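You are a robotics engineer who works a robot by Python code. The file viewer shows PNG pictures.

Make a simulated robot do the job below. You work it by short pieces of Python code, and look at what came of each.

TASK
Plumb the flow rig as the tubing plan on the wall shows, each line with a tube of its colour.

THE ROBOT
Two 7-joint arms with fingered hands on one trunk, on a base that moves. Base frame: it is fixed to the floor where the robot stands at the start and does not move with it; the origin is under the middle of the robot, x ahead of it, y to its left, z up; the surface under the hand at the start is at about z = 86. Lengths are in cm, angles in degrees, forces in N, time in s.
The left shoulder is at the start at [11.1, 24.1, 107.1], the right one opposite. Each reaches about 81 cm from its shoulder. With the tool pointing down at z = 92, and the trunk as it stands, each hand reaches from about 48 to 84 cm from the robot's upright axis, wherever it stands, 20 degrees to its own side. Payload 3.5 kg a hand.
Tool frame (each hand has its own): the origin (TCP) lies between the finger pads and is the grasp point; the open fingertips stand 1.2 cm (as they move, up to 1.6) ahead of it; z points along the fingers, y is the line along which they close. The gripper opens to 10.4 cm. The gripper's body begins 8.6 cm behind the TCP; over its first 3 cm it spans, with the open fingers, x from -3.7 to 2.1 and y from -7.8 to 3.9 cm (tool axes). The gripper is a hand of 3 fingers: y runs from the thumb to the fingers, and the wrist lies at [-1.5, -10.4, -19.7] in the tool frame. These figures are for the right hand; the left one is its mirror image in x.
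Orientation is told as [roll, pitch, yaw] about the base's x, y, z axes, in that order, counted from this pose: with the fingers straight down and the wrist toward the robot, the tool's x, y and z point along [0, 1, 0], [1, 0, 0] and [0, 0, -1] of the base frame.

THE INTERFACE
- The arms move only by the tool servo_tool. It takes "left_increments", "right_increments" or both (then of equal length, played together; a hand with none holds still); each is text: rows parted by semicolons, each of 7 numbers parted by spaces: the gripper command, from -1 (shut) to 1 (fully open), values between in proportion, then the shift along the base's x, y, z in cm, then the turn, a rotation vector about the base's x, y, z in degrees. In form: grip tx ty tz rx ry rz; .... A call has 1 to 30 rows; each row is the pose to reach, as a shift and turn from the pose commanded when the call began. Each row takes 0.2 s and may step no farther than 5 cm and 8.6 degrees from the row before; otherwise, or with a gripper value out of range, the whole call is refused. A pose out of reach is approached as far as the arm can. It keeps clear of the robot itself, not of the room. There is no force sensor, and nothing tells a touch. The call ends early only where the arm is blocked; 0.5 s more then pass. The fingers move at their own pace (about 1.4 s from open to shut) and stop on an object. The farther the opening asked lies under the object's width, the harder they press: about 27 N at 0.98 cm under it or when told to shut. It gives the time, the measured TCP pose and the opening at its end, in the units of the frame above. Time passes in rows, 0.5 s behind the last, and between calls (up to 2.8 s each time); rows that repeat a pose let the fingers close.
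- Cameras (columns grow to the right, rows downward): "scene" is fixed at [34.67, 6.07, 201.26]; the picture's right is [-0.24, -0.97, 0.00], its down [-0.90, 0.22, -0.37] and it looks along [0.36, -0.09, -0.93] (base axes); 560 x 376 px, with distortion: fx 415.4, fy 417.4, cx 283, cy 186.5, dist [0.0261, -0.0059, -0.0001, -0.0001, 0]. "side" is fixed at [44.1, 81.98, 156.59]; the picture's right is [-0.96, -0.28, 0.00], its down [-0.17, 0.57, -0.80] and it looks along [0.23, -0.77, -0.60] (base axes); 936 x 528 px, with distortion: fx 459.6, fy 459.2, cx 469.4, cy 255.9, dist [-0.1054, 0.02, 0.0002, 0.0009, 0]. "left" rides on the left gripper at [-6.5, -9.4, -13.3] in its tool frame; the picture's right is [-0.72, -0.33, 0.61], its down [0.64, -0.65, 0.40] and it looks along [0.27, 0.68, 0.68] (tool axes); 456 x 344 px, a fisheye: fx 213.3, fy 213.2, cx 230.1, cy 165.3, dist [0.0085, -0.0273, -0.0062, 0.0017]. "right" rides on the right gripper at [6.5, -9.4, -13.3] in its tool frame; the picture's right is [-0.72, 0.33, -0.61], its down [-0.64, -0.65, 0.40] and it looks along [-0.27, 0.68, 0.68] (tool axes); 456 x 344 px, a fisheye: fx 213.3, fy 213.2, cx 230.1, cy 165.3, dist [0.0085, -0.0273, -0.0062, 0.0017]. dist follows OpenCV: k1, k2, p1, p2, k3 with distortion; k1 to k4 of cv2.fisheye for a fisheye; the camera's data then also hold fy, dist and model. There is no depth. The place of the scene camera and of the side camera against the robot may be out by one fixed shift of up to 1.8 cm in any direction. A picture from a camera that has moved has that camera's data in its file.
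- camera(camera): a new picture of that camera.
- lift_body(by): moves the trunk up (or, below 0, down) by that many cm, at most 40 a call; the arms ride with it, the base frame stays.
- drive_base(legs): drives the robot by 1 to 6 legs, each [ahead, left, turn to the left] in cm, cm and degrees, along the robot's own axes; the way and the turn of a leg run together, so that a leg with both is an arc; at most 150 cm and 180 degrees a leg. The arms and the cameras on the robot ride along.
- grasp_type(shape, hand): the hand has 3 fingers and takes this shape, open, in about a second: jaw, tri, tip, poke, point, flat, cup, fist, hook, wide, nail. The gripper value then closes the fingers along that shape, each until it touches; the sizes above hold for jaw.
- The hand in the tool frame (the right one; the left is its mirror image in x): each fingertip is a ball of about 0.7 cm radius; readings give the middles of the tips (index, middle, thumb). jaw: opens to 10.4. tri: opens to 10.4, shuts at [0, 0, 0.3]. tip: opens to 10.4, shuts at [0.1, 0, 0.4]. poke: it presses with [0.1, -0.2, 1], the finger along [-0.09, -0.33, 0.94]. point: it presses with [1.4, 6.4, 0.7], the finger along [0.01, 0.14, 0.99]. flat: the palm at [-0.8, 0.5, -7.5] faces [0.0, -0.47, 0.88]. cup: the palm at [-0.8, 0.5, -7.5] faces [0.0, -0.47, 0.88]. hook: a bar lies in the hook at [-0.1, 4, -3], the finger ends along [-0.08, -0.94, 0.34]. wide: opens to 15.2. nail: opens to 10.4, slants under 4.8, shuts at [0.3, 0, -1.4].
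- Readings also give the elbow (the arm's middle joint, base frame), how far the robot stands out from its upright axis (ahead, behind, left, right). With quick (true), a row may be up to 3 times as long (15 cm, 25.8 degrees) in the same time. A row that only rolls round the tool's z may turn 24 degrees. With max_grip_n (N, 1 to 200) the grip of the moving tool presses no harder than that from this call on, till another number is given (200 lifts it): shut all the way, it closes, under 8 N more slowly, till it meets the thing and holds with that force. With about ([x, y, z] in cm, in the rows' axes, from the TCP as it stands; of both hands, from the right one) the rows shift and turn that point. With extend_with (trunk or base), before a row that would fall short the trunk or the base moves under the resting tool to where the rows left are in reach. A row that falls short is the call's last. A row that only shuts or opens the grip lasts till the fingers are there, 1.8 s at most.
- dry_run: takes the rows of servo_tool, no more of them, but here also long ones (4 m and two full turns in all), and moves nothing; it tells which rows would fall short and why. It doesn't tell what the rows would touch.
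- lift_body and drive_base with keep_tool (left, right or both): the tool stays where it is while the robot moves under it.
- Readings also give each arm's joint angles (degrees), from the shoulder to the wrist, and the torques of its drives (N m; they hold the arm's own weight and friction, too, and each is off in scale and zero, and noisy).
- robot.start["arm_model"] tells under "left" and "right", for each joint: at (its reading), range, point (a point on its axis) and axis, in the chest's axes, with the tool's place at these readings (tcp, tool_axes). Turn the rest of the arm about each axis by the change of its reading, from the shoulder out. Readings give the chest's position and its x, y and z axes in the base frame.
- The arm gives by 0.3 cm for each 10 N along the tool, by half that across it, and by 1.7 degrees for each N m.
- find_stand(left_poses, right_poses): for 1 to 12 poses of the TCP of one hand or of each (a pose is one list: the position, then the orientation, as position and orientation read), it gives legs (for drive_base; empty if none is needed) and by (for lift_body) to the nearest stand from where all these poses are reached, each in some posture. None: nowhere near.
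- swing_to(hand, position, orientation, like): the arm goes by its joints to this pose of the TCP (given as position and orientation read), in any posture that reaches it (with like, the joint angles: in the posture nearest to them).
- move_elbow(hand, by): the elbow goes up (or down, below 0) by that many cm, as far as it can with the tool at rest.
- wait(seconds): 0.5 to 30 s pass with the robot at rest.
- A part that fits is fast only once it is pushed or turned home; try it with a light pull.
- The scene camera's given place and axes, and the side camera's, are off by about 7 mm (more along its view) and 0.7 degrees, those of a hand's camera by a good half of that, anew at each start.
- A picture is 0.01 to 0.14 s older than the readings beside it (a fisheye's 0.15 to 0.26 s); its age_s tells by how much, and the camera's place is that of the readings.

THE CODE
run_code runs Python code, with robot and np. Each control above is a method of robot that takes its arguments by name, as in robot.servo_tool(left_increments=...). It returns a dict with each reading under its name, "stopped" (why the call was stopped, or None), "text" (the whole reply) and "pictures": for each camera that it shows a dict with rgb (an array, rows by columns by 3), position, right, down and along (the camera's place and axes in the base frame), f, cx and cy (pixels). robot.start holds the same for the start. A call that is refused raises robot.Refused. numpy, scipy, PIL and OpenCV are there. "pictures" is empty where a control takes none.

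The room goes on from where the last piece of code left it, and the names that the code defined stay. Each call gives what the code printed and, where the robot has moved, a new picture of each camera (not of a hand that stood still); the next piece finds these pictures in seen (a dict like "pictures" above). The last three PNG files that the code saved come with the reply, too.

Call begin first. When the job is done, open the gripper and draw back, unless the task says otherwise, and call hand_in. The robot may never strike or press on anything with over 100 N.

Request:
begin()

```text
The code runs in /workdir/runs/start0.
t: 0.0
left_position: [38.73, 13.29, 130.81]
left_orientation: [0.1, 0.0, 0.1]
left_width: 10.38
left_shape: jaw
left_fingertips: [[-0.61, 5.8, 0.29], [1.1, 5.9, 0.45], [0.07, -5.88, 0.25]]
left_joint angles: [165.0, 27.0, -77.2, 81.7, 108.9, -115.2, 61.4]
left_joint torques: [6.13, -1.48, 3.2, -3.5, -0.53, 0.43, 0.03]
left_elbow: [24.64, 35.18, 131.97]
right_position: [39.15, -23.54, 131.27]
right_orientation: [0.0, 0.0, 0.0]
right_width: 10.35
right_shape: jaw
right_fingertips: [[0.67, 5.85, 0.29], [-1.09, 5.89, 0.38], [-0.04, -5.91, 0.21]]
right_joint angles: [169.6, 40.4, -84.8, 82.4, 109.5, -115.2, 47.4]
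right_joint torques: [5.82, -2.82, 2.92, -2.4, -0.37, 0.4, 0.13]
right_elbow: [21.2, -41.23, 129.44]
trunk travel left (down, up): [-17.0, 58.4]
robot x, y, heading: [0.03, 0.25, 0.3]
stands out: [46.8, 24.0, 42.4, 48.2]
chest position: [9.18, -0.01, 107.62]
chest axes: [[0.967, 0.0, -0.2548], [0.0, 1.0, 0.0], [0.2548, 0.0, 0.967]]
at 0 s; pictures: scene, right, left, side
```

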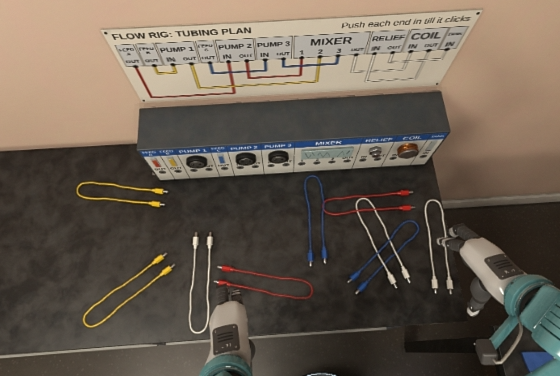

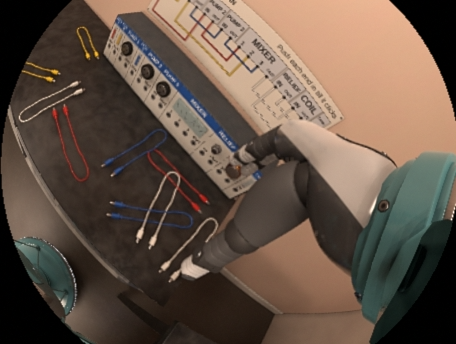

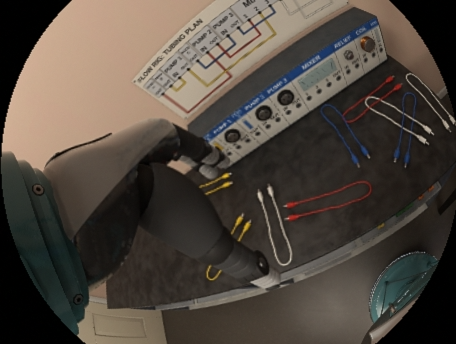

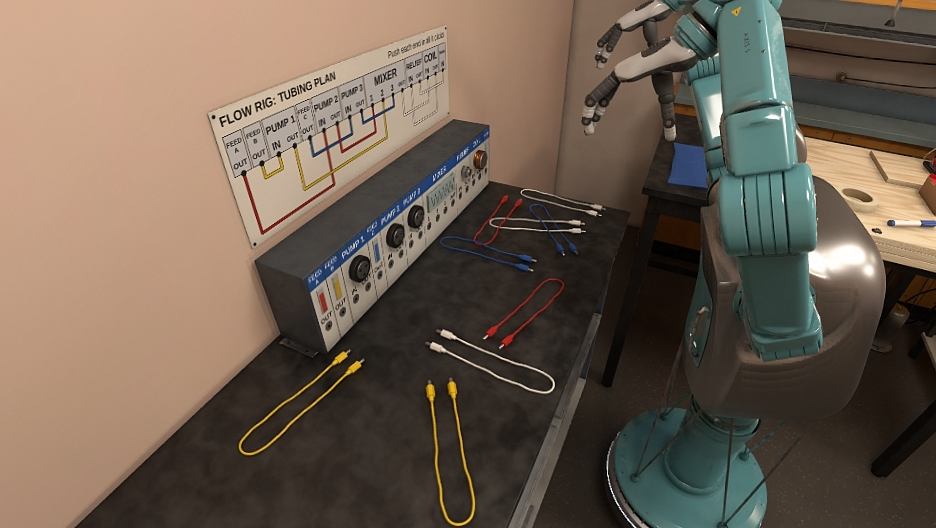

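```python
import cv2, time
from PIL import Image
print(robot.start.keys())
P=robot.start['pictures']
for k,v in P.items():
    print(k,{a:(b if a!='rgb' else b.shape) for a,b in v.items()})
def up(img,box,s,name):
    x0,y0,x1,y1=box
    c=img[y0:y1,x0:x1]
    c=cv2.resize(c,None,fx=s,fy=s,interpolation=cv2.INTER_CUBIC)
    Image.fromarray(c).save(name)
up(P['scene']['rgb'],(90,0,490,200),4,'a.png')
up(P['side']['rgb'],(200,20,520,370),4,'b.png')
up(P['scene']['rgb'],(60,150,500,350),3.5,'c.png')
print(robot.start['arm_model'])
```

```text
dict_keys(['stopped', 'text', 't', 'left_position', 'left_orientation', 'left_width', 'left_shape', 'left_fingertips', 'left_joint angles', 'left_joint torques', 'left_elbow', 'right_position', 'right_orientation', 'right_width', 'right_shape', 'right_fingertips', 'right_joint angles', 'right_joint torques', 'right_elbow', 'trunk travel left (down, up)', 'robot x, y, heading', 'stands out', 'chest position', 'chest axes', 'pictures', 'arm_model'])
scene {'position': array([ 34.67,   6.07, 201.26]), 'right': array([-0.2368, -0.9715,  0.    ]), 'down': array([-0.9026,  0.22  , -0.37  ]), 'along': array([ 0.3594, -0.0876, -0.929 ]), 'f': 415.4, 'cx': 283.0, 'cy': 186.5, 'fy': 417.4, 'dist': array([ 0.0261, -0.0059, -0.0001, -0.0001,  0.    ]), 'model': 'radial', 'age_s': 0.098, 'rgb': (376, 560, 3)}
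right {'position': array([ 29.8 , -16.96, 144.67]), 'right': array([ 0.3256, -0.7192,  0.6137]), 'down': array([-0.6532, -0.6404, -0.404 ]), 'along': array([ 0.6836, -0.2693, -0.6784]), 'f': 213.3, 'cx': 230.1, 'cy': 165.3, 'fy': 213.2, 'dist': array([ 0.0085, -0.0273, -0.0062,  0.0017]), 'model': 'fisheye', 'age_s': 0.179, 'rgb': (344, 456, 3)}
left {'position': array([ 29.32,   6.81, 144.05]), 'right': array([-0.3262, -0.7198, -0.6128]), 'down': array([-0.655 ,  0.6395, -0.4025]), 'along': array([ 0.6815,  0.27  , -0.6801]), 'f': 213.3, 'cx': 230.1, 'cy': 165.3, 'fy': 213.2, 'dist': array([ 0.0085, -0.0273, -0.0062,  0.0017]), 'model': 'fisheye', 'age_s': 0.203, 'rgb': (344, 456, 3)}
side {'position': array([ 44.1 ,  81.98, 156.59]), 'right': array([-0.959 , -0.2835,  0.    ]), 'down': array([-0.1699,  0.5746, -0.8006]), 'along': array([ 0.227 , -0.7677, -0.5992]), 'f': 459.6, 'cx': 469.4, 'cy': 255.9, 'fy': 459.2, 'dist': array([-0.1054,  0.02  ,  0.0002,  0.0009,  0.    ]), 'model': 'radial', 'age_s': 0.074, 'rgb': (528, 936, 3)}
{'left': {'at': [164.99, 27.03, -77.25, 81.74, 108.92, -115.17, 61.36], 'range': [[-66.0, 170.0], [-23.0, 147.0], [-147.0, 147.0], [2.0, 144.0], [-164.0, 164.0], [-115.0, 115.0], [-172.0, 172.0]], 'point': [[2.0, 17.35, 0.0], [2.0, 24.05, 0.0], [4.09, 28.16, 7.78], [8.67, 35.26, 27.34], [8.8, 29.84, 34.97], [7.58, 14.8, 46.4], [11.9, 14.8, 42.99]], 'axis': [[0.0, -1.0, 0.0], [-0.9659, 0.0, 0.259], [-0.2307, -0.4545, -0.8603], [0.968, -0.1966, -0.1557], [0.0643, 0.7945, -0.6039], [-0.5433, -0.4798, -0.689], [-0.785, -0.0008, 0.6195]], 'slides': [False, False, False, False, False, False, False], 'tcp': [22.7, 13.3, 29.98], 'tool_axes': [[-0.0009, 1.0, 0.0002], [0.9672, 0.0009, 0.254], [0.254, 0.0004, -0.9672]]}, 'right': {'at': [169.57, 40.43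, -84.78, 82.45, 109.48, -115.17, 47.4], 'range': [[-66.0, 170.0], [-23.0, 147.0], [-147.0, 147.0], [2.0, 144.0], [-164.0, 164.0], [-115.0, 115.0], [-172.0, 172.0]], 'point': [[2.0, -17.35, 0.0], [2.0, -24.05, 0.0], [3.25, -29.92, 6.77], [6.23, -41.43, 24.45], [7.02, -37.63, 32.97], [7.88, -25.02, 47.06], [12.2, -25.02, 43.66]], 'axis': [[0.0, -1.0, 0.0], [0.9835, 0.0, -0.181], [0.1378, -0.6485, 0.7486], [-0.9901, -0.0693, 0.1222], [0.0453, 0.6662, 0.7444], [0.4556, -0.6769, 0.5781], [0.7854, 0.0, -0.619]], 'slides': [False, False, False, False, False, False, False], 'tcp': [23.0, -23.51, 30.65], 'tool_axes': [[0.0, 1.0, 0.0], [0.967, 0.0, 0.2548], [0.2548, 0.0, -0.967]]}}
at 0 s; pictures: a.png, b.png, c.png
```

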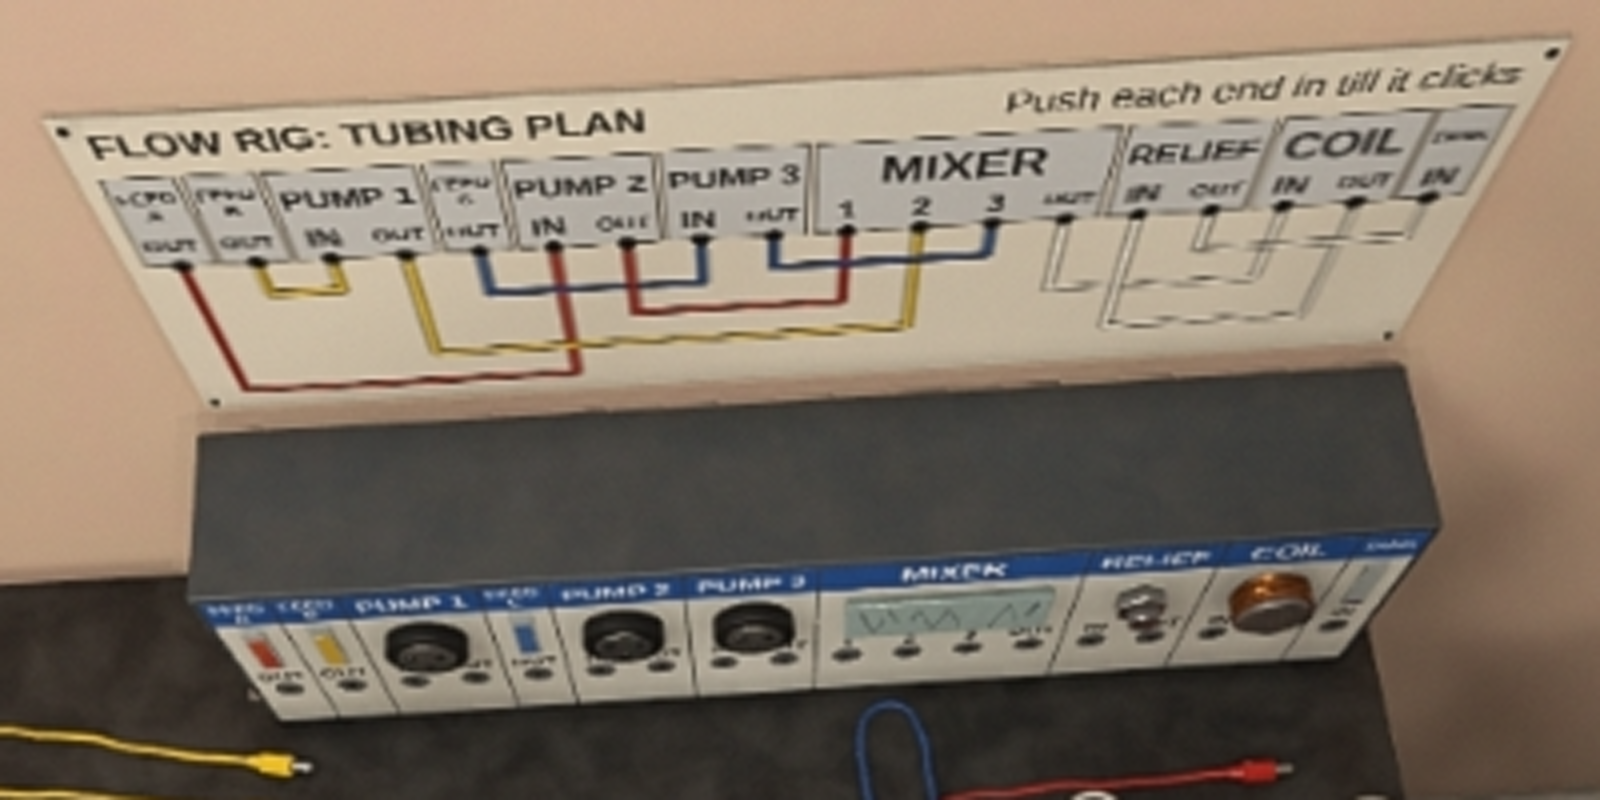

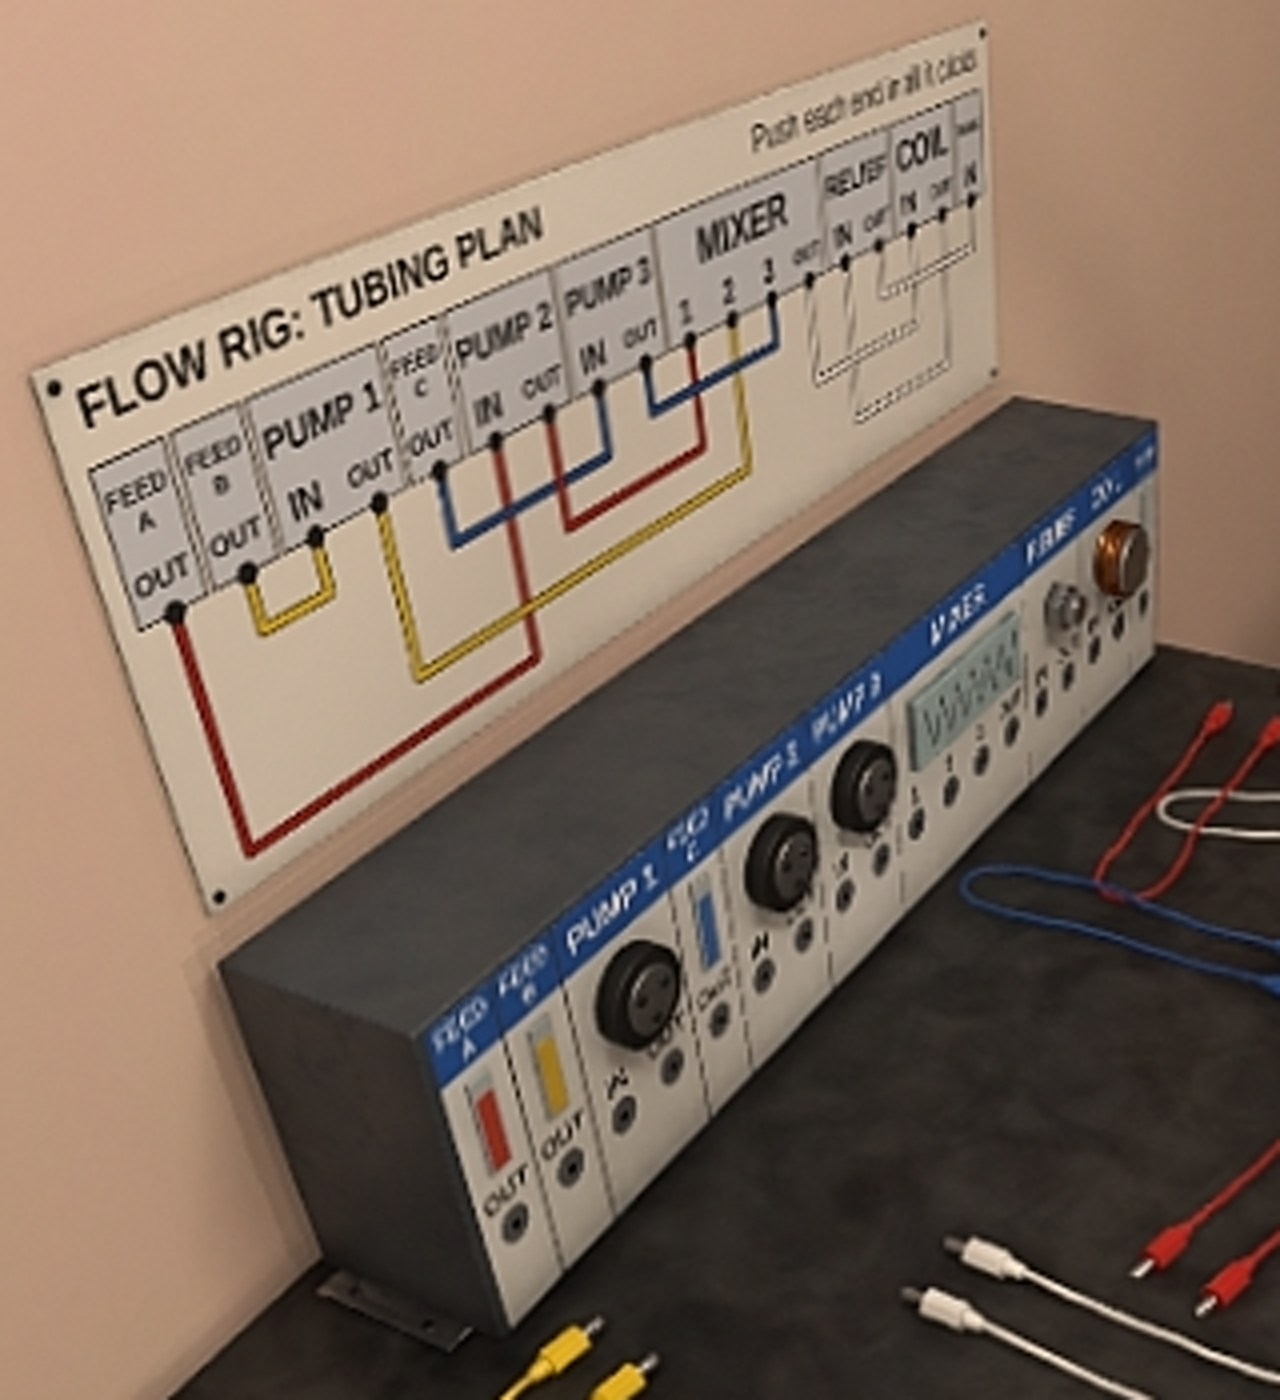

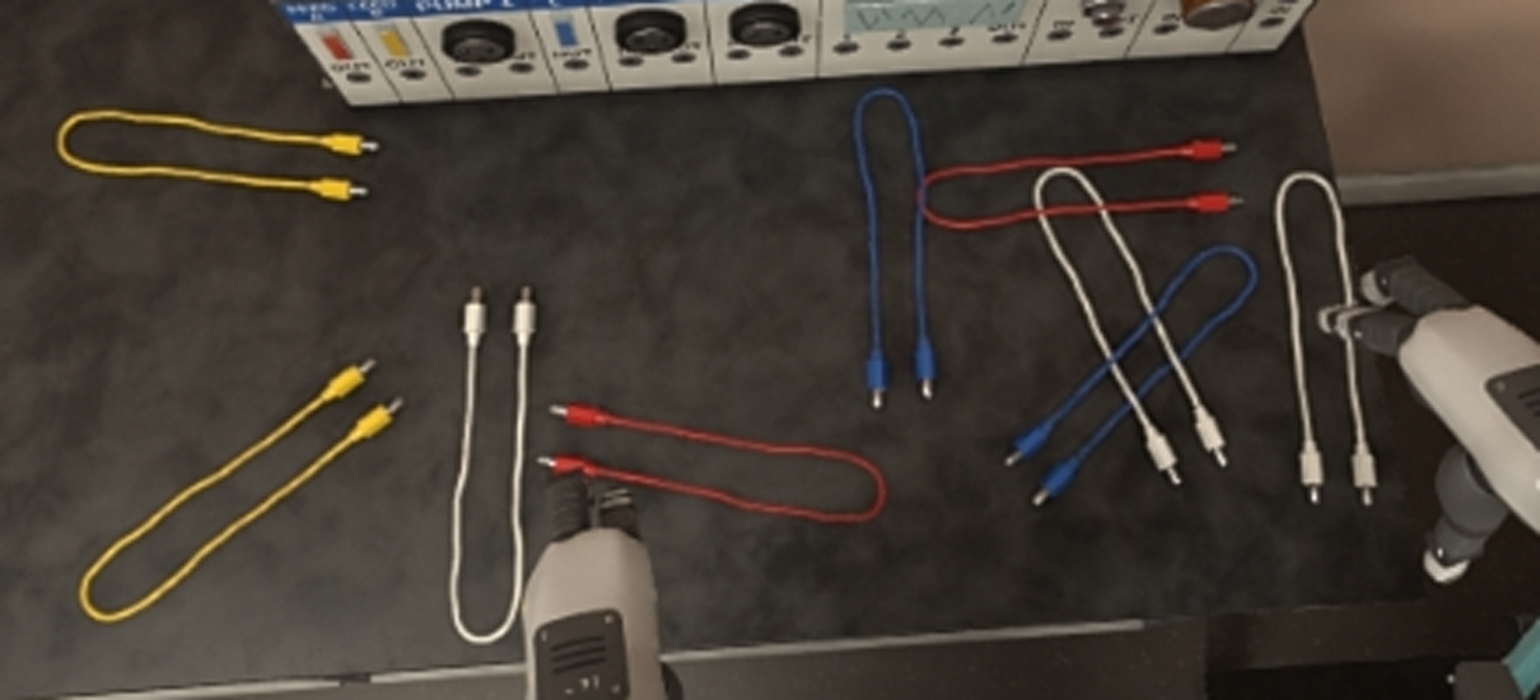

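```python
src = r'''
import cv2, time, pickle, numpy as np
from PIL import Image
from scipy.spatial.transform import Rotation as Rot
from scipy.optimize import least_squares
np.set_printoptions(precision=2,suppress=True,linewidth=160)
A=np.array
def unit(v):
    v=np.asarray(v,float); return v/np.linalg.norm(v)
def camR(c): return np.stack([c['right'],c['down'],c['along']],1)
def proj(c,X):
    X=np.asarray(X,float); one=X.ndim==1; X=np.atleast_2d(X)
    q=(X-c['position'])@camR(c); d=c['dist']
    if c['model']=='fisheye':
        r=np.hypot(q[:,0],q[:,1])+1e-12; th=np.arctan2(r,q[:,2])
        td=th*(1+d[0]*th**2+d[1]*th**4+d[2]*th**6+d[3]*th**8)
        x=q[:,0]/r*td; y=q[:,1]/r*td
    else:
        a=q[:,0]/q[:,2]; b=q[:,1]/q[:,2]; r2=a*a+b*b
        k=1+d[0]*r2+d[1]*r2**2+d[4]*r2**3
        x=a*k+2*d[2]*a*b+d[3]*(r2+2*a*a); y=b*k+d[2]*(r2+2*b*b)+2*d[3]*a*b
    uv=np.stack([x*c['f']+c['cx'],y*c['fy']+c['cy']],1)
    return uv[0] if one else uv
def ray(c,uv):
    uv=np.asarray(uv,float); one=uv.ndim==1; uv=np.atleast_2d(uv)
    x=(uv[:,0]-c['cx'])/c['f']; y=(uv[:,1]-c['cy'])/c['fy']; d=c['dist']
    if c['model']=='fisheye':
        td=np.hypot(x,y)+1e-12; th=td.copy()
        for i in range(20):
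            f=th*(1+d[0]*th**2+d[1]*th**4+d[2]*th**6+d[3]*th**8)-td
            fp=1+3*d[0]*th**2+5*d[1]*th**4+7*d[2]*th**6+9*d[3]*th**8
            th=th-f/fp
        q=np.stack([x/td*np.sin(th),y/td*np.sin(th),np.cos(th)],1)
    else:
        a=x.copy(); b=y.copy()
        for i in range(30):
            r2=a*a+b*b; k=1+d[0]*r2+d[1]*r2**2+d[4]*r2**3
            a,b=(x-2*d[2]*a*b-d[3]*(r2+2*a*a))/k,(y-d[2]*(r2+2*b*b)-2*d[3]*a*b)/k
        q=np.stack([a,b,np.ones_like(a)],1); q/=np.linalg.norm(q,axis=1)[:,None]
    r=q@camR(c).T
    return r[0] if one else r
def onplane(c,uv,p0,n):
    r=ray(c,uv); n=np.asarray(n,float)
    t=((np.asarray(p0,float)-c['position'])@n)/(r@n)
    return c['position']+(r*t if r.ndim==1 else r*t[:,None])
def onz(c,uv,z): return onplane(c,uv,[0,0,z],[0,0,1])
def tri(obs):
    M=np.zeros((3,3)); b=np.zeros(3)
    for c,uv in obs:
        r=ray(c,uv); Q=np.eye(3)-np.outer(r,r); M+=Q; b+=Q@c['position']
    X=np.linalg.solve(M,b)
    return X,[float(np.round(np.linalg.norm(np.cross(X-c['position'],ray(c,uv))),2)) for c,uv in obs]
def crop(img,box,s):
    x0,y0,x1,y1=[int(round(v)) for v in box]
    M=A([[s,0,-x0*s+(s-1)/2],[0,s,-y0*s+(s-1)/2]],float)
    return cv2.warpAffine(img,M,(int((x1-x0)*s),int((y1-y0)*s)),flags=cv2.INTER_CUBIC)
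def gam(img,g):
    return (255*(img/255.)**g).astype(np.uint8)
def save(img,name): Image.fromarray(img).save(name)
def up(img,box,s,name): save(crop(img,box,s),name)
def unup(p,box,s):
    return (np.asarray(p,float)-(s-1)/2)/s+A(box[:2])
R0=A([[0,1,0],[1,0,0],[0,0,-1]],float).T
def ori2R(o): return Rot.from_euler('xyz',o,degrees=True).as_matrix()@R0
def R2ori(R): return Rot.from_matrix(R@R0.T).as_euler('xyz',degrees=True)
'''
open('lib1.py','w').write(src); exec(src)
sc=P['scene']; sd=P['side']
ps=unup([(290,688),(352,685),(414,681),(476,677),(538,673),(600,670),(662,666),(723,662),(785,658),(846,654),(906,651),(968,647),(1028,643),(1090,639),(1151,636),(1212,632),(1273,628),(1333,625)],(90,0),4)
pd=unup([(514,1223),(570,1167),(623,1114),(672,1065),(719,1019),(763,975),(804,934),(844,895),(881,858),(916,823),(950,790),(981,759),(1012,730),(1041,702),(1068,675),(1094,650),(1119,626),(1143,603)],(200,20),4)
PT=[]
for a,b in zip(ps,pd):
    X,e=tri([(sc,a),(sd,b)]); PT.append(X); print(X,e)
PT=A(PT)
print(np.linalg.norm(np.diff(PT,axis=0),axis=1))
for nm,a,b in [('topFL',(188,600),(418,1035)),('botFL',(281,721),(508,1332)),('topFR',(1440,523),(1158,421)),('topBL',(200,436),(220,966)),('botFR',(1342,657),(1157,655))]:
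    print(nm,tri([(sc,unup(a,(90,0),4)),(sd,unup(b,(200,20),4))]))
for nm,a,b in [('w1',(477,288),(947,1243)),('w2',(527,288),(903,1294)),('r1',(550,409),(1133,1276)),('r2',(539,460),(1200,1314)),('y1',(378,146),(604,1320))]:
    print(nm,tri([(sc,unup(a,(60,150),3.5)),(sd,unup(b,(200,20),4))]))
```

```text
[89.61 28.42 91.32] [0.27, 0.27]
[88.79 24.06 91.41] [0.24, 0.24]
[88.   19.67 91.5 ] [0.24, 0.24]
[87.27 15.29 91.5 ] [0.23, 0.23]
[86.52 10.89 91.5 ] [0.23, 0.23]
[85.73  6.5  91.53] [0.19, 0.19]
[85.02  2.08 91.5 ] [0.16, 0.16]
[84.24 -2.28 91.56] [0.17, 0.17]
[83.52 -6.72 91.55] [0.15, 0.15]
[ 82.78 -11.09  91.59] [0.13, 0.13]
[ 81.95 -15.36  91.69] [0.12, 0.12]
[ 81.26 -19.84  91.61] [0.08, 0.08]
[ 80.48 -24.16  91.64] [0.12, 0.12]
[ 79.76 -28.65  91.58] [0.11, 0.11]
[ 78.99 -33.02  91.59] [0.06, 0.06]
[ 78.27 -37.45  91.54] [0.05, 0.05]
[ 77.53 -41.87  91.51] [0.05, 0.06]
[ 76.73 -46.17  91.55] [0.04, 0.05]
[4.44 4.46 4.44 4.46 4.46 4.48 4.43 4.5  4.43 4.35 4.53 4.39 4.55 4.44 4.49 4.49 4.37]
topFL (array([ 90.05,  30.99, 105.48]), [0.35, 0.35])
botFL (array([90.  , 30.63, 85.46]), [0.3, 0.3])
topFR (array([ 76.55, -48.79, 105.64]), [0.06, 0.06])
topBL (array([102.38,  28.95, 105.1 ]), [0.25, 0.26])
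botFR (array([ 76.14, -48.59,  85.83]), [0.1, 0.1])
w1 (array([69.5 , 22.05, 89.96]), [0.82, 0.82])
w2 (array([72.32, 19.24, 81.75]), [0.31, 0.31])
r1 (array([60.17, 18.6 , 86.53]), [0.24, 0.24])
r2 (array([56.38, 20.14, 86.53]), [0.35, 0.35])
y1 (array([85.46, 28.76, 85.95]), [0.39, 0.39])
at 0 s; pictures: none, as the robot has not moved
```

```python
src2 = r'''
def topview(c,z=86.3,xr=(35,105),yr=(-65,65),s=10,img=None,grid=True):
    xs=np.arange(xr[1],xr[0],-1/s); ys=np.arange(yr[1],yr[0],-1/s)
    Y,X=np.meshgrid(ys,xs)
    uv=proj(c,np.stack([X.ravel(),Y.ravel(),np.full(X.size,z)],1)).astype(np.float32)
    im=cv2.remap(c['rgb'] if img is None else img,uv[:,0].reshape(X.shape),uv[:,1].reshape(X.shape),cv2.INTER_CUBIC)
    im=gam(im,0.8)
    if grid:
        for x in range(int(np.ceil(xr[0]/10))*10,int(xr[1])+1,10):
            for y in range(int(np.ceil(yr[0]/10))*10,int(yr[1])+1,10):
                p=(int(round((yr[1]-y)*s)),int(round((xr[1]-x)*s)))
                cv2.drawMarker(im,p,(0,255,0),cv2.MARKER_CROSS,6,1)
            cv2.putText(im,str(x),(2,int((xr[1]-x)*s)+4),0,0.45,(0,255,0),1)
        for y in range(int(np.ceil(yr[0]/10))*10,int(yr[1])+1,10):
            cv2.putText(im,str(y),(int((yr[1]-y)*s)-10,im.shape[0]-4),0,0.45,(0,255,0),1)
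    return im
AM=robot.start['arm_model']
def fk(hand,q,full=False):
    m=AM[hand]; R=np.eye(3); t=np.zeros(3); pts=[]; axs=[]
    for i in range(7):
        a=A(m['axis'][i]); p=A(m['point'][i])
        pts.append(R@p+t); axs.append(R@a)
        Ri=Rot.from_rotvec(unit(a)*np.radians(q[i]-m['at'][i])).as_matrix()
        t=R@(p-Ri@p)+t; R=R@Ri
    pos=R@A(m['tcp'])+t; Rt=R@A(m['tool_axes']).T
    return (pos,Rt,A(pts),A(axs)) if full else (pos,Rt)
'''
open('lib2.py','w').write(src2); exec(src2)
save(topview(sc,s=12),'a.png')
for h in ['left','right']:
    p,R,pts,axs=fk(h,[0,0,0,0,0,0,0],True); print(h,p,R,pts,axs,sep='\n')
print(robot.start['text'])
```

```text
left
[ -1.52  22.55 -80.03]
[[ 0.   0.8 -0.6]
 [ 1.   0.   0. ]
 [ 0.  -0.6 -0.8]]
[[  2.    17.35   0.  ]
 [  2.    24.05   0.  ]
 [  2.    24.05  -9.04]
 [  4.87  24.06 -30.16]
 [  1.99  24.06 -39.06]
 [  1.99  24.06 -57.99]
 [  2.    24.06 -63.49]]
[[ 0. -1.  0.]
 [ 1.  0. -0.]
 [ 0. -0.  1.]
 [ 0. -1. -0.]
 [-0. -0.  1.]
 [ 0. -1. -0.]
 [-0. -0.  1.]]
right
[ -1.54 -22.55 -80.03]
[[ 0.   0.8 -0.6]
 [ 1.  -0.   0. ]
 [ 0.  -0.6 -0.8]]
[[  2.   -17.35   0.  ]
 [  2.   -24.05   0.  ]
 [  2.   -24.05  -9.05]
 [  4.87 -24.06 -30.16]
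 [  2.   -24.06 -39.07]
 [  1.99 -24.06 -58.  ]
 [  2.   -24.06 -63.49]]
[[ 0. -1.  0.]
 [-1.  0. -0.]
 [ 0.  0. -1.]
 [-0. -1.  0.]
 [-0.  0. -1.]
 [-0. -1. -0.]
 [ 0.  0. -1.]]
t: 0.0
left_position: [38.73, 13.29, 130.81]
left_orientation: [0.1, 0.0, 0.1]
left_width: 10.38
left_shape: jaw
left_fingertips: [[-0.61, 5.8, 0.29], [1.1, 5.9, 0.45], [0.07, -5.88, 0.25]]
left_joint angles: [165.0, 27.0, -77.2, 81.7, 108.9, -115.2, 61.4]
left_joint torques: [6.13, -1.48, 3.2, -3.5, -0.53, 0.43, 0.03]
left_elbow: [24.64, 35.18, 131.97]
right_position: [39.15, -23.54, 131.27]
right_orientation: [0.0, 0.0, 0.0]
right_width: 10.35
right_shape: jaw
right_fingertips: [[0.67, 5.85, 0.29], [-1.09, 5.89, 0.38], [-0.04, -5.91, 0.21]]
right_joint angles: [169.6, 40.4, -84.8, 82.4, 109.5, -115.2, 47.4]
right_joint torques: [5.82, -2.82, 2.92, -2.4, -0.37, 0.4, 0.13]
right_elbow: [21.2, -41.23, 129.44]
trunk travel left (down, up): [-17.0, 58.4]
robot x, y, heading: [0.03, 0.25, 0.3]
stands out: [46.8, 24.0, 42.4, 48.2]
chest position: [9.18, -0.01, 107.62]
chest axes: [[0.967, 0.0, -0.2548], [0.0, 1.0, 0.0], [0.2548, 0.0, 0.967]]
at 0 s; pictures: a.png
```

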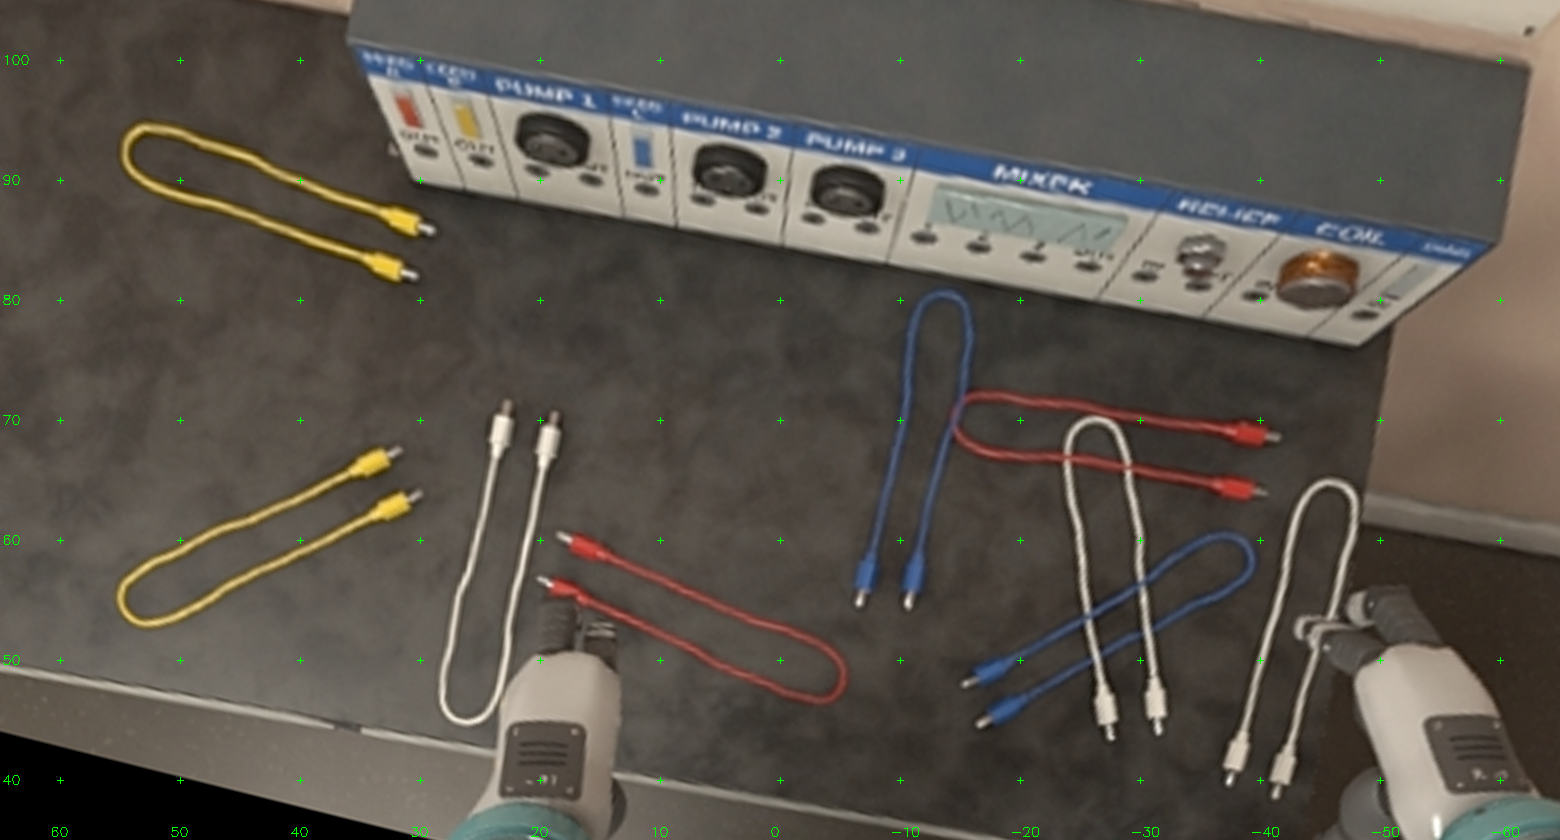

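```python
src3 = r'''
PSI=-9.8
def Rz(a): return Rot.from_euler('z',a,degrees=True).as_matrix()
def Ry(a): return Rot.from_euler('y',a,degrees=True).as_matrix()
def Rx(a): return Rot.from_euler('x',a,degrees=True).as_matrix()
def gR(hand,yaw,th,side=1,roll=0):
    # tool axes for a plug that points along yaw; fingers lean forward by th
    s=(1 if hand=='right' else -1)*side
    z=A([np.sin(np.radians(th)),0,-np.cos(np.radians(th))]); y=A([0,s,0.]); x=np.cross(y,z)
    return Rz(yaw)@Rx(roll)@np.stack([x,y,z],1)
'''
open('lib3.py','w').write(src3); exec(src3)
N=Rz(PSI)[:,0]; V=Rz(PSI)[:,1]
for h in ['right','left']:
  for i in [0,8,17]:
    pose=list(PT[i]-1.5*N)+list(R2ori(gR(h,PSI,40)))
    pose=[float(v) for v in pose]
    r=robot.find_stand(**{h+'_poses':[pose]})
    print(h,i,np.round(pose,1),r['text'])
for s in ['tri','tip','nail','jaw']:
    r=robot.grasp_type(shape=s,hand='right'); print(s,r['right_fingertips'],r['right_width'])
    for g in [-0.3,-0.7]:
        r=robot.servo_tool(right_increments=f'{g} 0 0 0 0 0 0'); print(g,r['right_fingertips'],r['right_width'],r['right_position'],r['t'],list(r['pictures']))
    globals()['im_'+s]=(r['pictures']['right']['rgb'],robot.camera(camera='side')['pictures']['side']['rgb'])
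save(np.vstack([np.hstack([crop(globals()['im_'+s][0],(150,90,370,290),2) for s in ['tri','tip','nail','jaw']]),np.hstack([crop(globals()['im_'+s][1],(570,0,680,100),4) for s in ['tri','tip','nail','jaw']])]),'a.png')
print(r['text'])
```

```text
right 0 [ 88.1  28.7  91.3 -40.    0.   80.2] legs: [[15.0, 22.5, 0.0], [0.0, 0.0, 15.0]]
by: 0.0
right 8 [ 82.   -6.5  91.6 -40.    0.   80.2] legs: [[7.5, 0.0, 0.0], [0.0, 0.0, 15.0]]
by: 0.0
right 17 [ 75.2 -45.9  91.6 -40.    0.   80.2] legs: [[7.5, -7.5, 0.0]]
by: -10.0
left 0 [ 88.1  28.7  91.3  40.    0.  -99.8] legs: [[15.0, 15.0, 0.0], [0.0, 0.0, -15.0]]
by: 0.0
left 8 [ 82.   -6.5  91.6  40.    0.  -99.8] legs: [[7.5, -7.5, 0.0], [0.0, 0.0, -15.0]]
by: -10.0
left 17 [ 75.2 -45.9  91.6  40.    0.  -99.8] legs: [[7.5, -7.5, 0.0], [0.0, 0.0, -60.0]]
by: 0.0
tri [[0.77, 5.79, 0.31], [-0.81, 5.87, 0.49], [-0.04, -5.91, 0.21]] 10.23
-0.3 [[0.9, 2.52, 0.41], [-0.85, 2.47, 0.38], [0.01, -2.61, 0.29]] 3.59 [39.15, -23.54, 131.27] 2.9 []
-0.7 [[0.77, 1.39, 0.39], [-0.92, 1.47, 0.31], [-0.04, -1.48, 0.23]] 1.61 [39.15, -23.54, 131.27] 4.3 []
Traceback (most recent call last):
  File "code4", line 25, in <module>
    globals()['im_'+s]=(r['pictures']['right']['rgb'],robot.camera(camera='side')['pictures']['side']['rgb'])
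                        ~~~~~~~~~~~~~^^^^^^^^^
KeyError: 'right'
at 4 s; pictures: scene, right, side
```

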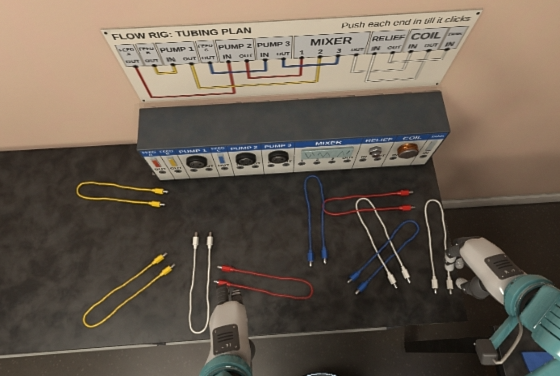

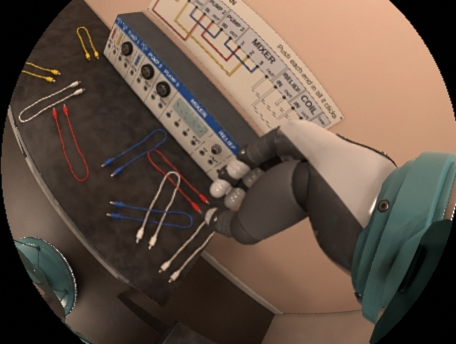

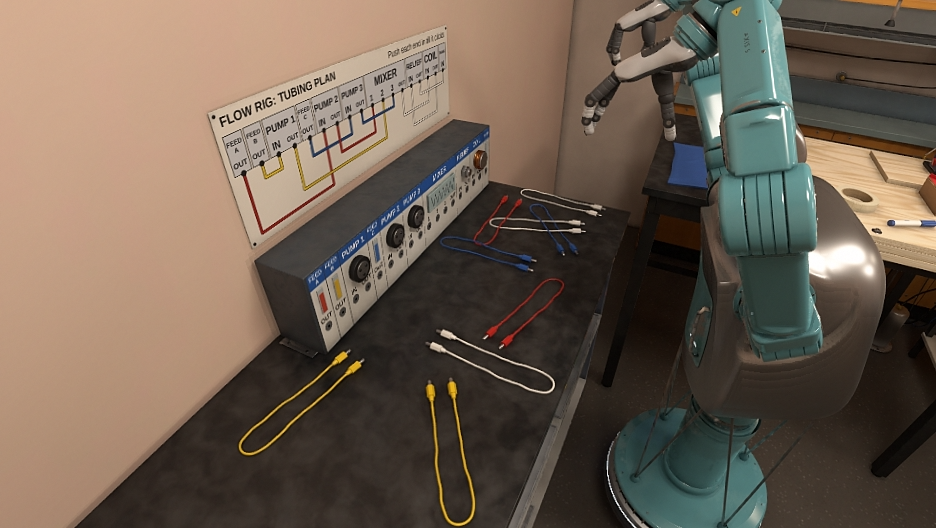

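```python
src4 = r'''
class S: pass
ST=S(); ST.r=None; ST.cmd={}; ST.grip={'left':1.0,'right':1.0}; ST.log=[]
def upd(r):
    if 'left_position' in r: ST.r=r
    return r
def meas(h,r=None):
    r=r or ST.r
    return A(r[h+'_position'],float),ori2R(r[h+'_orientation'])
def resync(h=None):
    for k in ([h] if h else ['left','right']): ST.cmd[k]=meas(k)
def w2g(w): return float(np.clip(w/10.4*2-1,-1,1))
def rotang(Ra,Rb): return np.degrees(np.linalg.norm(Rot.from_matrix(Rb@Ra.T).as_rotvec()))
def interp(p0,R0_,wps,step=3.,astep=7.,ease=False):
    out=[]; p,R=p0,R0_
    for p1,R1 in wps:
        p1=A(p1,float); rv=Rot.from_matrix(R1@R.T).as_rotvec()
        n=max(1,int(np.ceil(max(np.linalg.norm(p1-p)/step,np.degrees(np.linalg.norm(rv))/astep)-1e-6)))
        for i in range(1,n+1):
            f=i/n; out.append((p+(p1-p)*f,Rot.from_rotvec(rv*f).as_matrix()@R))
        p,R=p1,R1
    return out
def rowtxt(p0,R0_,poses,g):
    gs=g if hasattr(g,'__len__') else [g]*len(poses)
    return '; '.join('%.4f %.3f %.3f %.3f %.3f %.3f %.3f'%(gg,*(p-p0),*np.degrees(Rot.from_matrix(R@R0_.T).as_rotvec())) for (p,R),gg in zip(poses,gs))
class Halt(Exception): pass
def play(h,poses,g=None,strict=True,**kw):
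    if g is not None: ST.grip[h]=g
    i=0
    while i<len(poses):
        p0,R0_=ST.cmd[h]; j=i
        while j<len(poses) and j-i<30 and (j==i or rotang(R0_,poses[j][1])<150): j+=1
        ch=poses[i:j]; i=j
        r=upd(robot.servo_tool(**{h+'_increments':rowtxt(p0,R0_,ch,ST.grip[h])},**kw))
        ST.cmd[h]=ch[-1]
        pm,Rm=meas(h)
        if r['stopped'] or np.linalg.norm(pm-ch[-1][0])>1.5 or rotang(Rm,ch[-1][1])>6:
            print('STOP',r['stopped'],'at',pm,'want',ch[-1][0],rotang(Rm,ch[-1][1])); print(r['text'][:600])
            resync(h)
            if strict: raise Halt()
            return r
    return r
def path(h,wps,g=None,step=3.,astep=7.,**kw):
    return play(h,interp(*ST.cmd[h],wps,step,astep),g,**kw)
def go(h,p=None,R=None,g=None,**kw):
    p=ST.cmd[h][0] if p is None else A(p,float); R=ST.cmd[h][1] if R is None else R
    return path(h,[(p,R)],g,**kw)
def rel(h,d,**kw): return go(h,ST.cmd[h][0]+A(d,float),**kw)
def grip(h,g,n=1,**kw): return play(h,[ST.cmd[h]]*n,g,**kw)
def dry(h,wps):
    p0,R0_=ST.cmd[h]
    poses=interp(p0,R0_,wps,15,30)
    return robot.dry_run(**{h+'_increments':rowtxt(p0,R0_,poses,ST.grip[h])})
def cam(n):
    r=robot.camera(camera=n); c=dict(r['pictures'][n]); c['name']=n
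    c['t']=r.get('t'); 
    if n in('left','right'): c['tool']=meas(n)
    c['st']={k:v for k,v in ST.r.items() if k not in('text','pictures','arm_model')}
    return c
def show(h):
    r=ST.r
    print(h,'p',r[h+'_position'],'o',r[h+'_orientation'],'w',r[h+'_width'],'q',r[h+'_joint angles'],'el',r[h+'_elbow'],'| base',r['robot x, y, heading'],'chest',r['chest position'],r['chest axes'][0],'t',r['t'])
def shape(h,s):
    upd(robot.grasp_type(shape=s,hand=h)); ST.grip[h]=1.0
'''
open('lib4.py','w').write(src4); exec(src4)
upd(robot.wait(seconds=0.5)); resync(); ST.grip['right']=-0.7
print(dry('right',[(A([58,-14,115.]),gR('right',0,40))])['text'])
print(dry('left',[(A([58,10,115.]),gR('left',0,40))])['text'])
r=robot.camera(camera='right'); print(r.keys(), r['text'])
```

```text
every row is in reach
right fingertips at the last pose, as now bent (base frame): [[57.7, -12.6, 114.3], [59.0, -12.5, 115.4], [58.3, -15.6, 114.9]]
every row is in reach
left fingertips at the last pose, as now bent (base frame): [[57.8, 4.2, 114.4], [59.1, 4.1, 115.4], [58.2, 15.9, 114.8]]
dict_keys(['stopped', 'text', 'taken', 'pictures']) taken
at 5 s; pictures: scene, side
```

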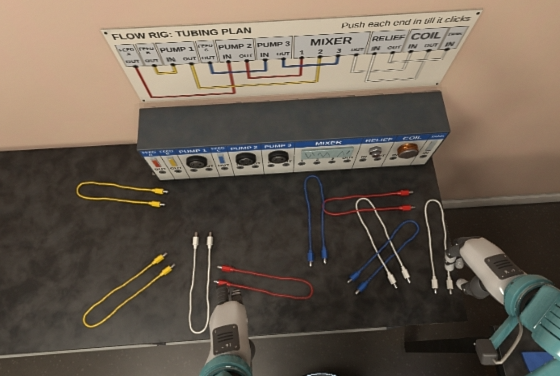

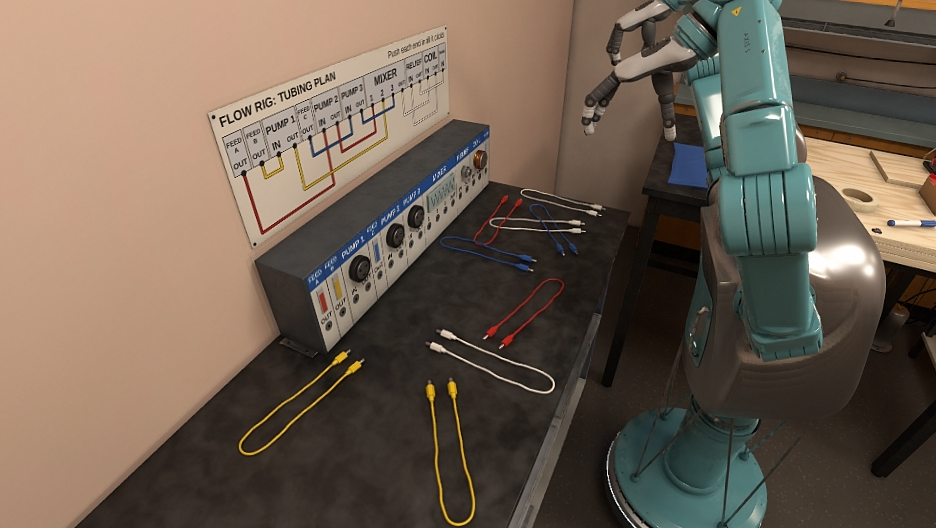

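```python
go('right',[60,-14,112.],gR('right',0,40)); show('right')
go('left',[60,10,112.],gR('left',0,40),g=-0.7); show('left')
shp={}
for s in ['tri','tip','nail','jaw']:
    shape('right',s)
    for g in [-0.5,-1,-0.72]:
        r=grip('right',g); print(s,g,r['right_fingertips'],r['right_width'])
    shp[s]=(cam('right'),cam('left'),cam('side'))
ks=list(shp)
def around(c,X,hw,s):
    u=proj(c,X); return crop(c['rgb'],(u[0]-hw,u[1]-hw,u[0]+hw,u[1]+hw),s)
X=A([60,-14,112.])
save(np.vstack([np.hstack([around(shp[s][0],X,50,4) for s in ks]),np.hstack([around(shp[s][2],X+A([-2,0,3]),40,5) for s in ks])]),'a.png')
```

```text
right p [60.12, -13.84, 111.77] o [-40.0, -0.2, 90.1] w 1.61 q [125.3, 45.7, -77.8, 96.6, 102.7, -62.1, -47.2] el [32.57, -43.74, 115.46] | base [0.03, 0.25, 0.3] chest [9.18, -0.12, 107.46] [0.9668, 0.0, -0.2554] t 8.1
left p [60.07, 10.1, 111.85] o [39.9, -0.3, -90.3] w 1.52 q [121.1, 39.6, -72.3, 96.1, 96.2, -64.6, -41.7] el [35.1, 41.48, 115.04] | base [0.03, 0.25, 0.3] chest [9.23, -0.02, 107.66] [0.9671, 0.0, -0.2544] t 11.6
tri -0.5 [[0.91, 1.85, 0.34], [-0.85, 1.94, 0.24], [0.04, -1.93, 0.21]] 2.67
tri -1 [[0.87, 0.24, 0.38], [-0.98, 0.26, 0.34], [-0.03, -0.47, 0.26]] 0.01
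tri -0.72 [[0.86, 1.45, 0.39], [-0.76, 1.38, 0.47], [0.02, -1.52, 0.3]] 1.48
tip -0.5 [[0.0, 1.92, 0.41], [-0.91, -0.29, -4.66], [0.04, -1.95, 0.3]] 2.39
tip -1 [[0.17, 0.47, 0.45], [-0.91, -0.34, -4.8], [-0.06, -0.5, 0.27]] 0.0
tip -0.72 [[-0.02, 1.34, 0.43], [-0.93, -0.36, -4.76], [0.04, -1.52, 0.25]] 1.35
nail -0.5 [[0.21, 1.85, -1.36], [-0.93, -0.36, -4.76], [0.17, -2.05, -1.5]] 2.66
nail -1 [[0.51, 0.32, -1.34], [-0.9, -0.32, -4.79], [0.2, -0.82, -1.62]] 0.01
nail -0.72 [[0.24, 1.55, -1.43], [-0.88, -0.37, -4.69], [0.27, -1.49, -1.48]] 1.5
jaw -0.5 [[0.6, 1.93, 0.42], [-1.04, 1.89, 0.4], [-0.02, -2.13, 0.34]] 2.3
jaw -1 [[0.55, 0.55, 0.38], [-1.1, 0.35, 0.32], [0.03, -0.28, 0.12]] 0.0
jaw -0.72 [[0.6, 1.46, 0.4], [-1.04, 1.44, 0.39], [-0.02, -1.5, 0.29]] 1.29
at 34 s; pictures: scene, right, left, side, a.png
```

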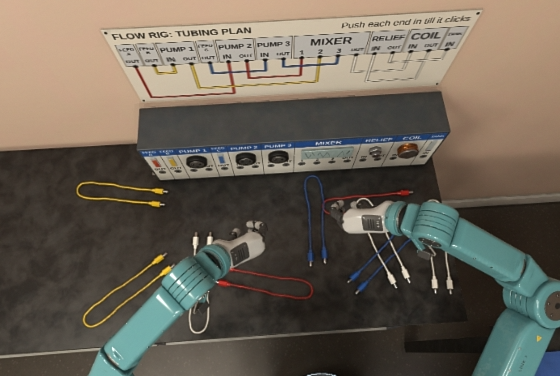

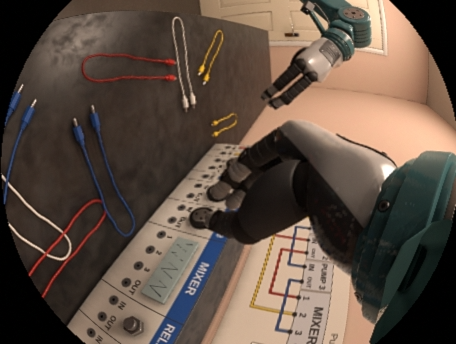

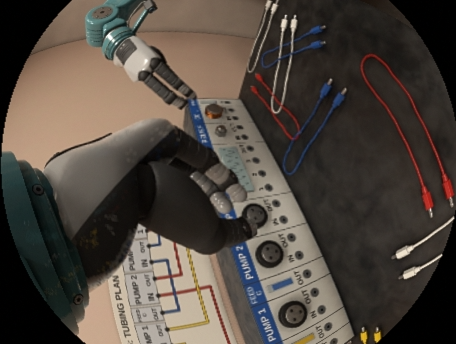

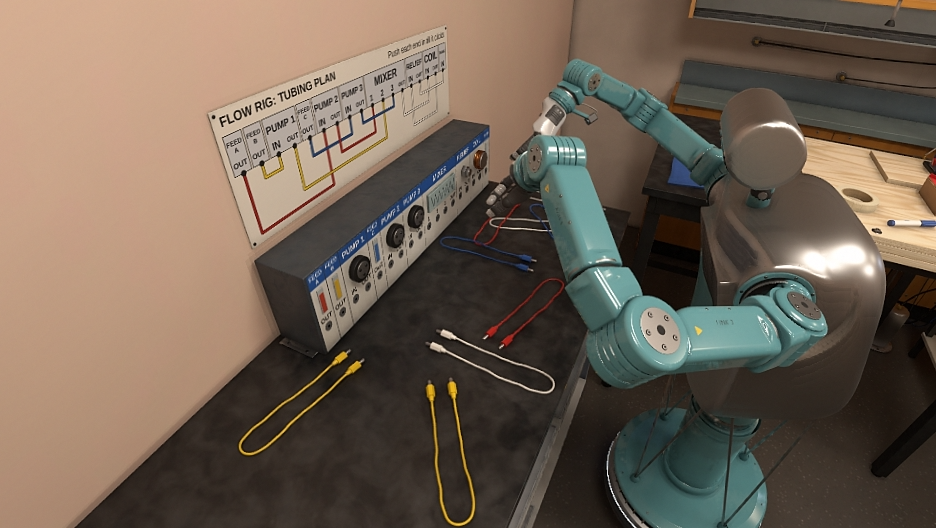

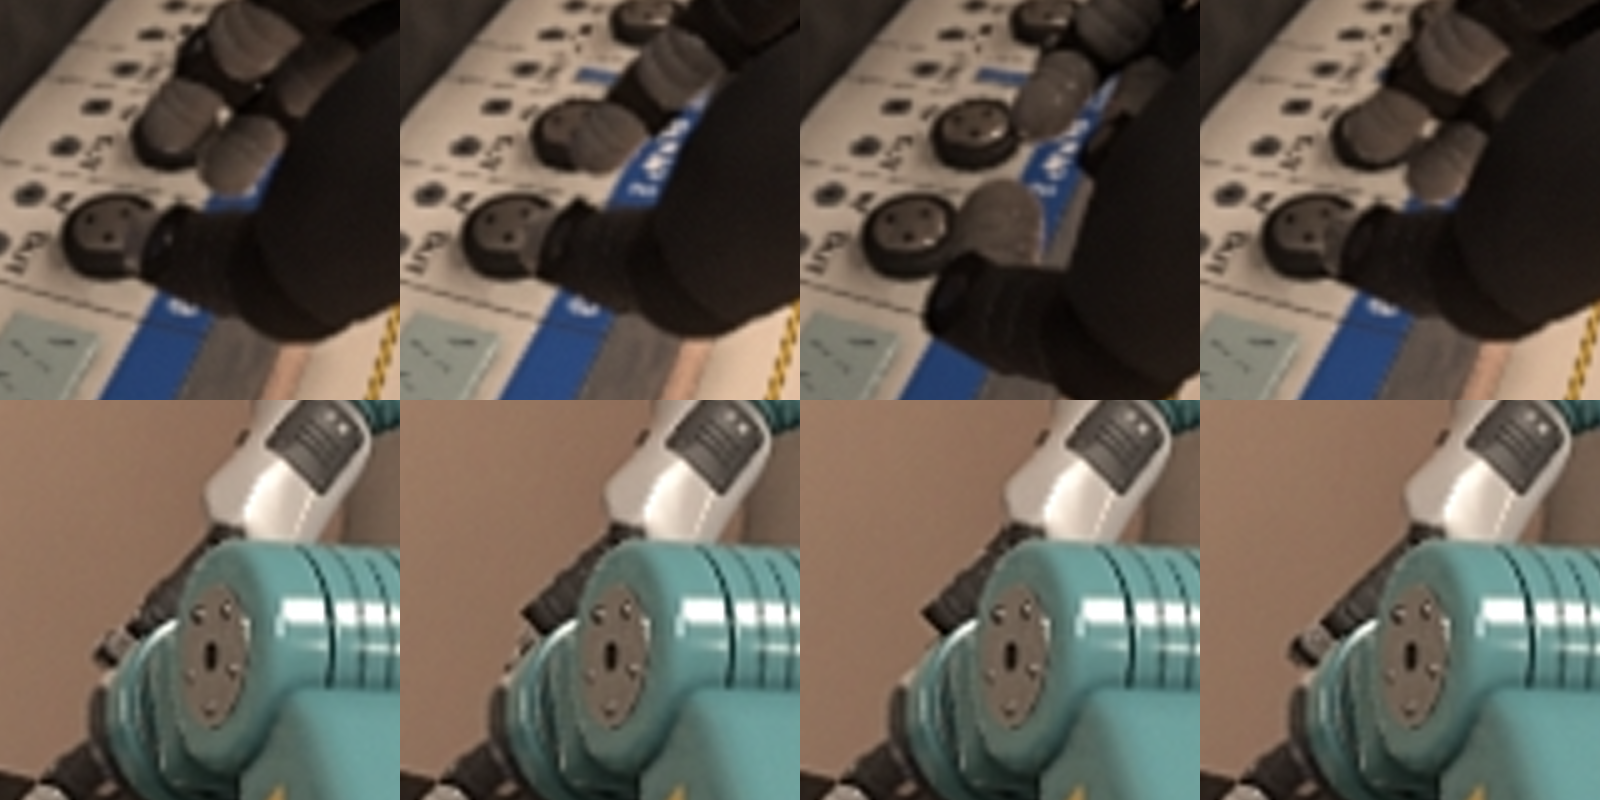

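```python
sd2=seen['side']
for uv in [(686,350),(692,300),(700,215),(700,400),(720,412),(608,470),(612,440)]:
    print(uv,[np.round(onplane(sd,uv,[0,y,0],[0,1,0]),1) for y in (0,8)], onz(sd,uv,10))
for uv in [(602,315),(570,420),(530,525),(630,212),(597,318),(560,420),(513,525)]:
    print('edge',uv,onz(sd,uv,85.7))
for uv in [(0,355),(157,343),(386,326),(440,190),(466,318)]:
    print('edge sc',uv,onz(sc,uv,85.7))
up(gam(seen['right']['rgb'],0.7),(0,0,260,344),4,'a.png')
up(gam(seen['left']['rgb'],0.7),(200,0,456,344),4,'b.png')
up(gam(sd['rgb'],0.8),(420,170,640,290),7,'c.png')
```

```text
(686, 350) [array([15.6,  0. , 76.3]), array([18.3,  8. , 84.1])] [ -8.02 -67.71  10.  ]
(692, 300) [array([18.5,  0. , 91.3]), array([21. ,  8. , 97.7])] [ -13.36 -102.2    10.  ]
(700, 215) [array([ 22.8,   0. , 112. ]), array([ 24.8,   8. , 116.3])] [ -25.99 -187.37   10.  ]
(700, 400) [array([ 7.3,  0. , 59.8]), array([10.9,  8. , 69.2])] [-11.65 -42.18  10.  ]
(720, 412) [array([ 1.3,  0. , 56.7]), array([ 5.5,  8. , 66.5])] [-18.77 -38.36  10.  ]
(608, 470) [array([22.4,  0. , 17.2]), array([24.5,  8. , 30.8])] [21.29 -4.26 10.  ]
(612, 440) [array([24.5,  0. , 34.1]), array([26.4,  8. , 46. ])] [ 20.69 -16.09  10.  ]
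edge (602, 315) [36.59  3.8  85.7 ]
edge (570, 420) [40.25 32.48 85.7 ]
edge (530, 525) [43.61 52.19 85.7 ]
edge (630, 212) [ 31.05 -43.56  85.7 ]
edge (597, 318) [37.61  5.07 85.7 ]
edge (560, 420) [41.95 32.96 85.7 ]
edge (513, 525) [46.03 52.87 85.7 ]
edge sc (0, 355) [51.75 76.16 85.7 ]
edge sc (157, 343) [44.88 37.2  85.7 ]
edge sc (386, 326) [ 34.73 -21.86  85.7 ]
edge sc (440, 190) [ 67.23 -49.93  85.7 ]
edge sc (466, 318) [ 31.72 -43.02  85.7 ]
at 34 s; pictures: a.png, b.png, c.png
```

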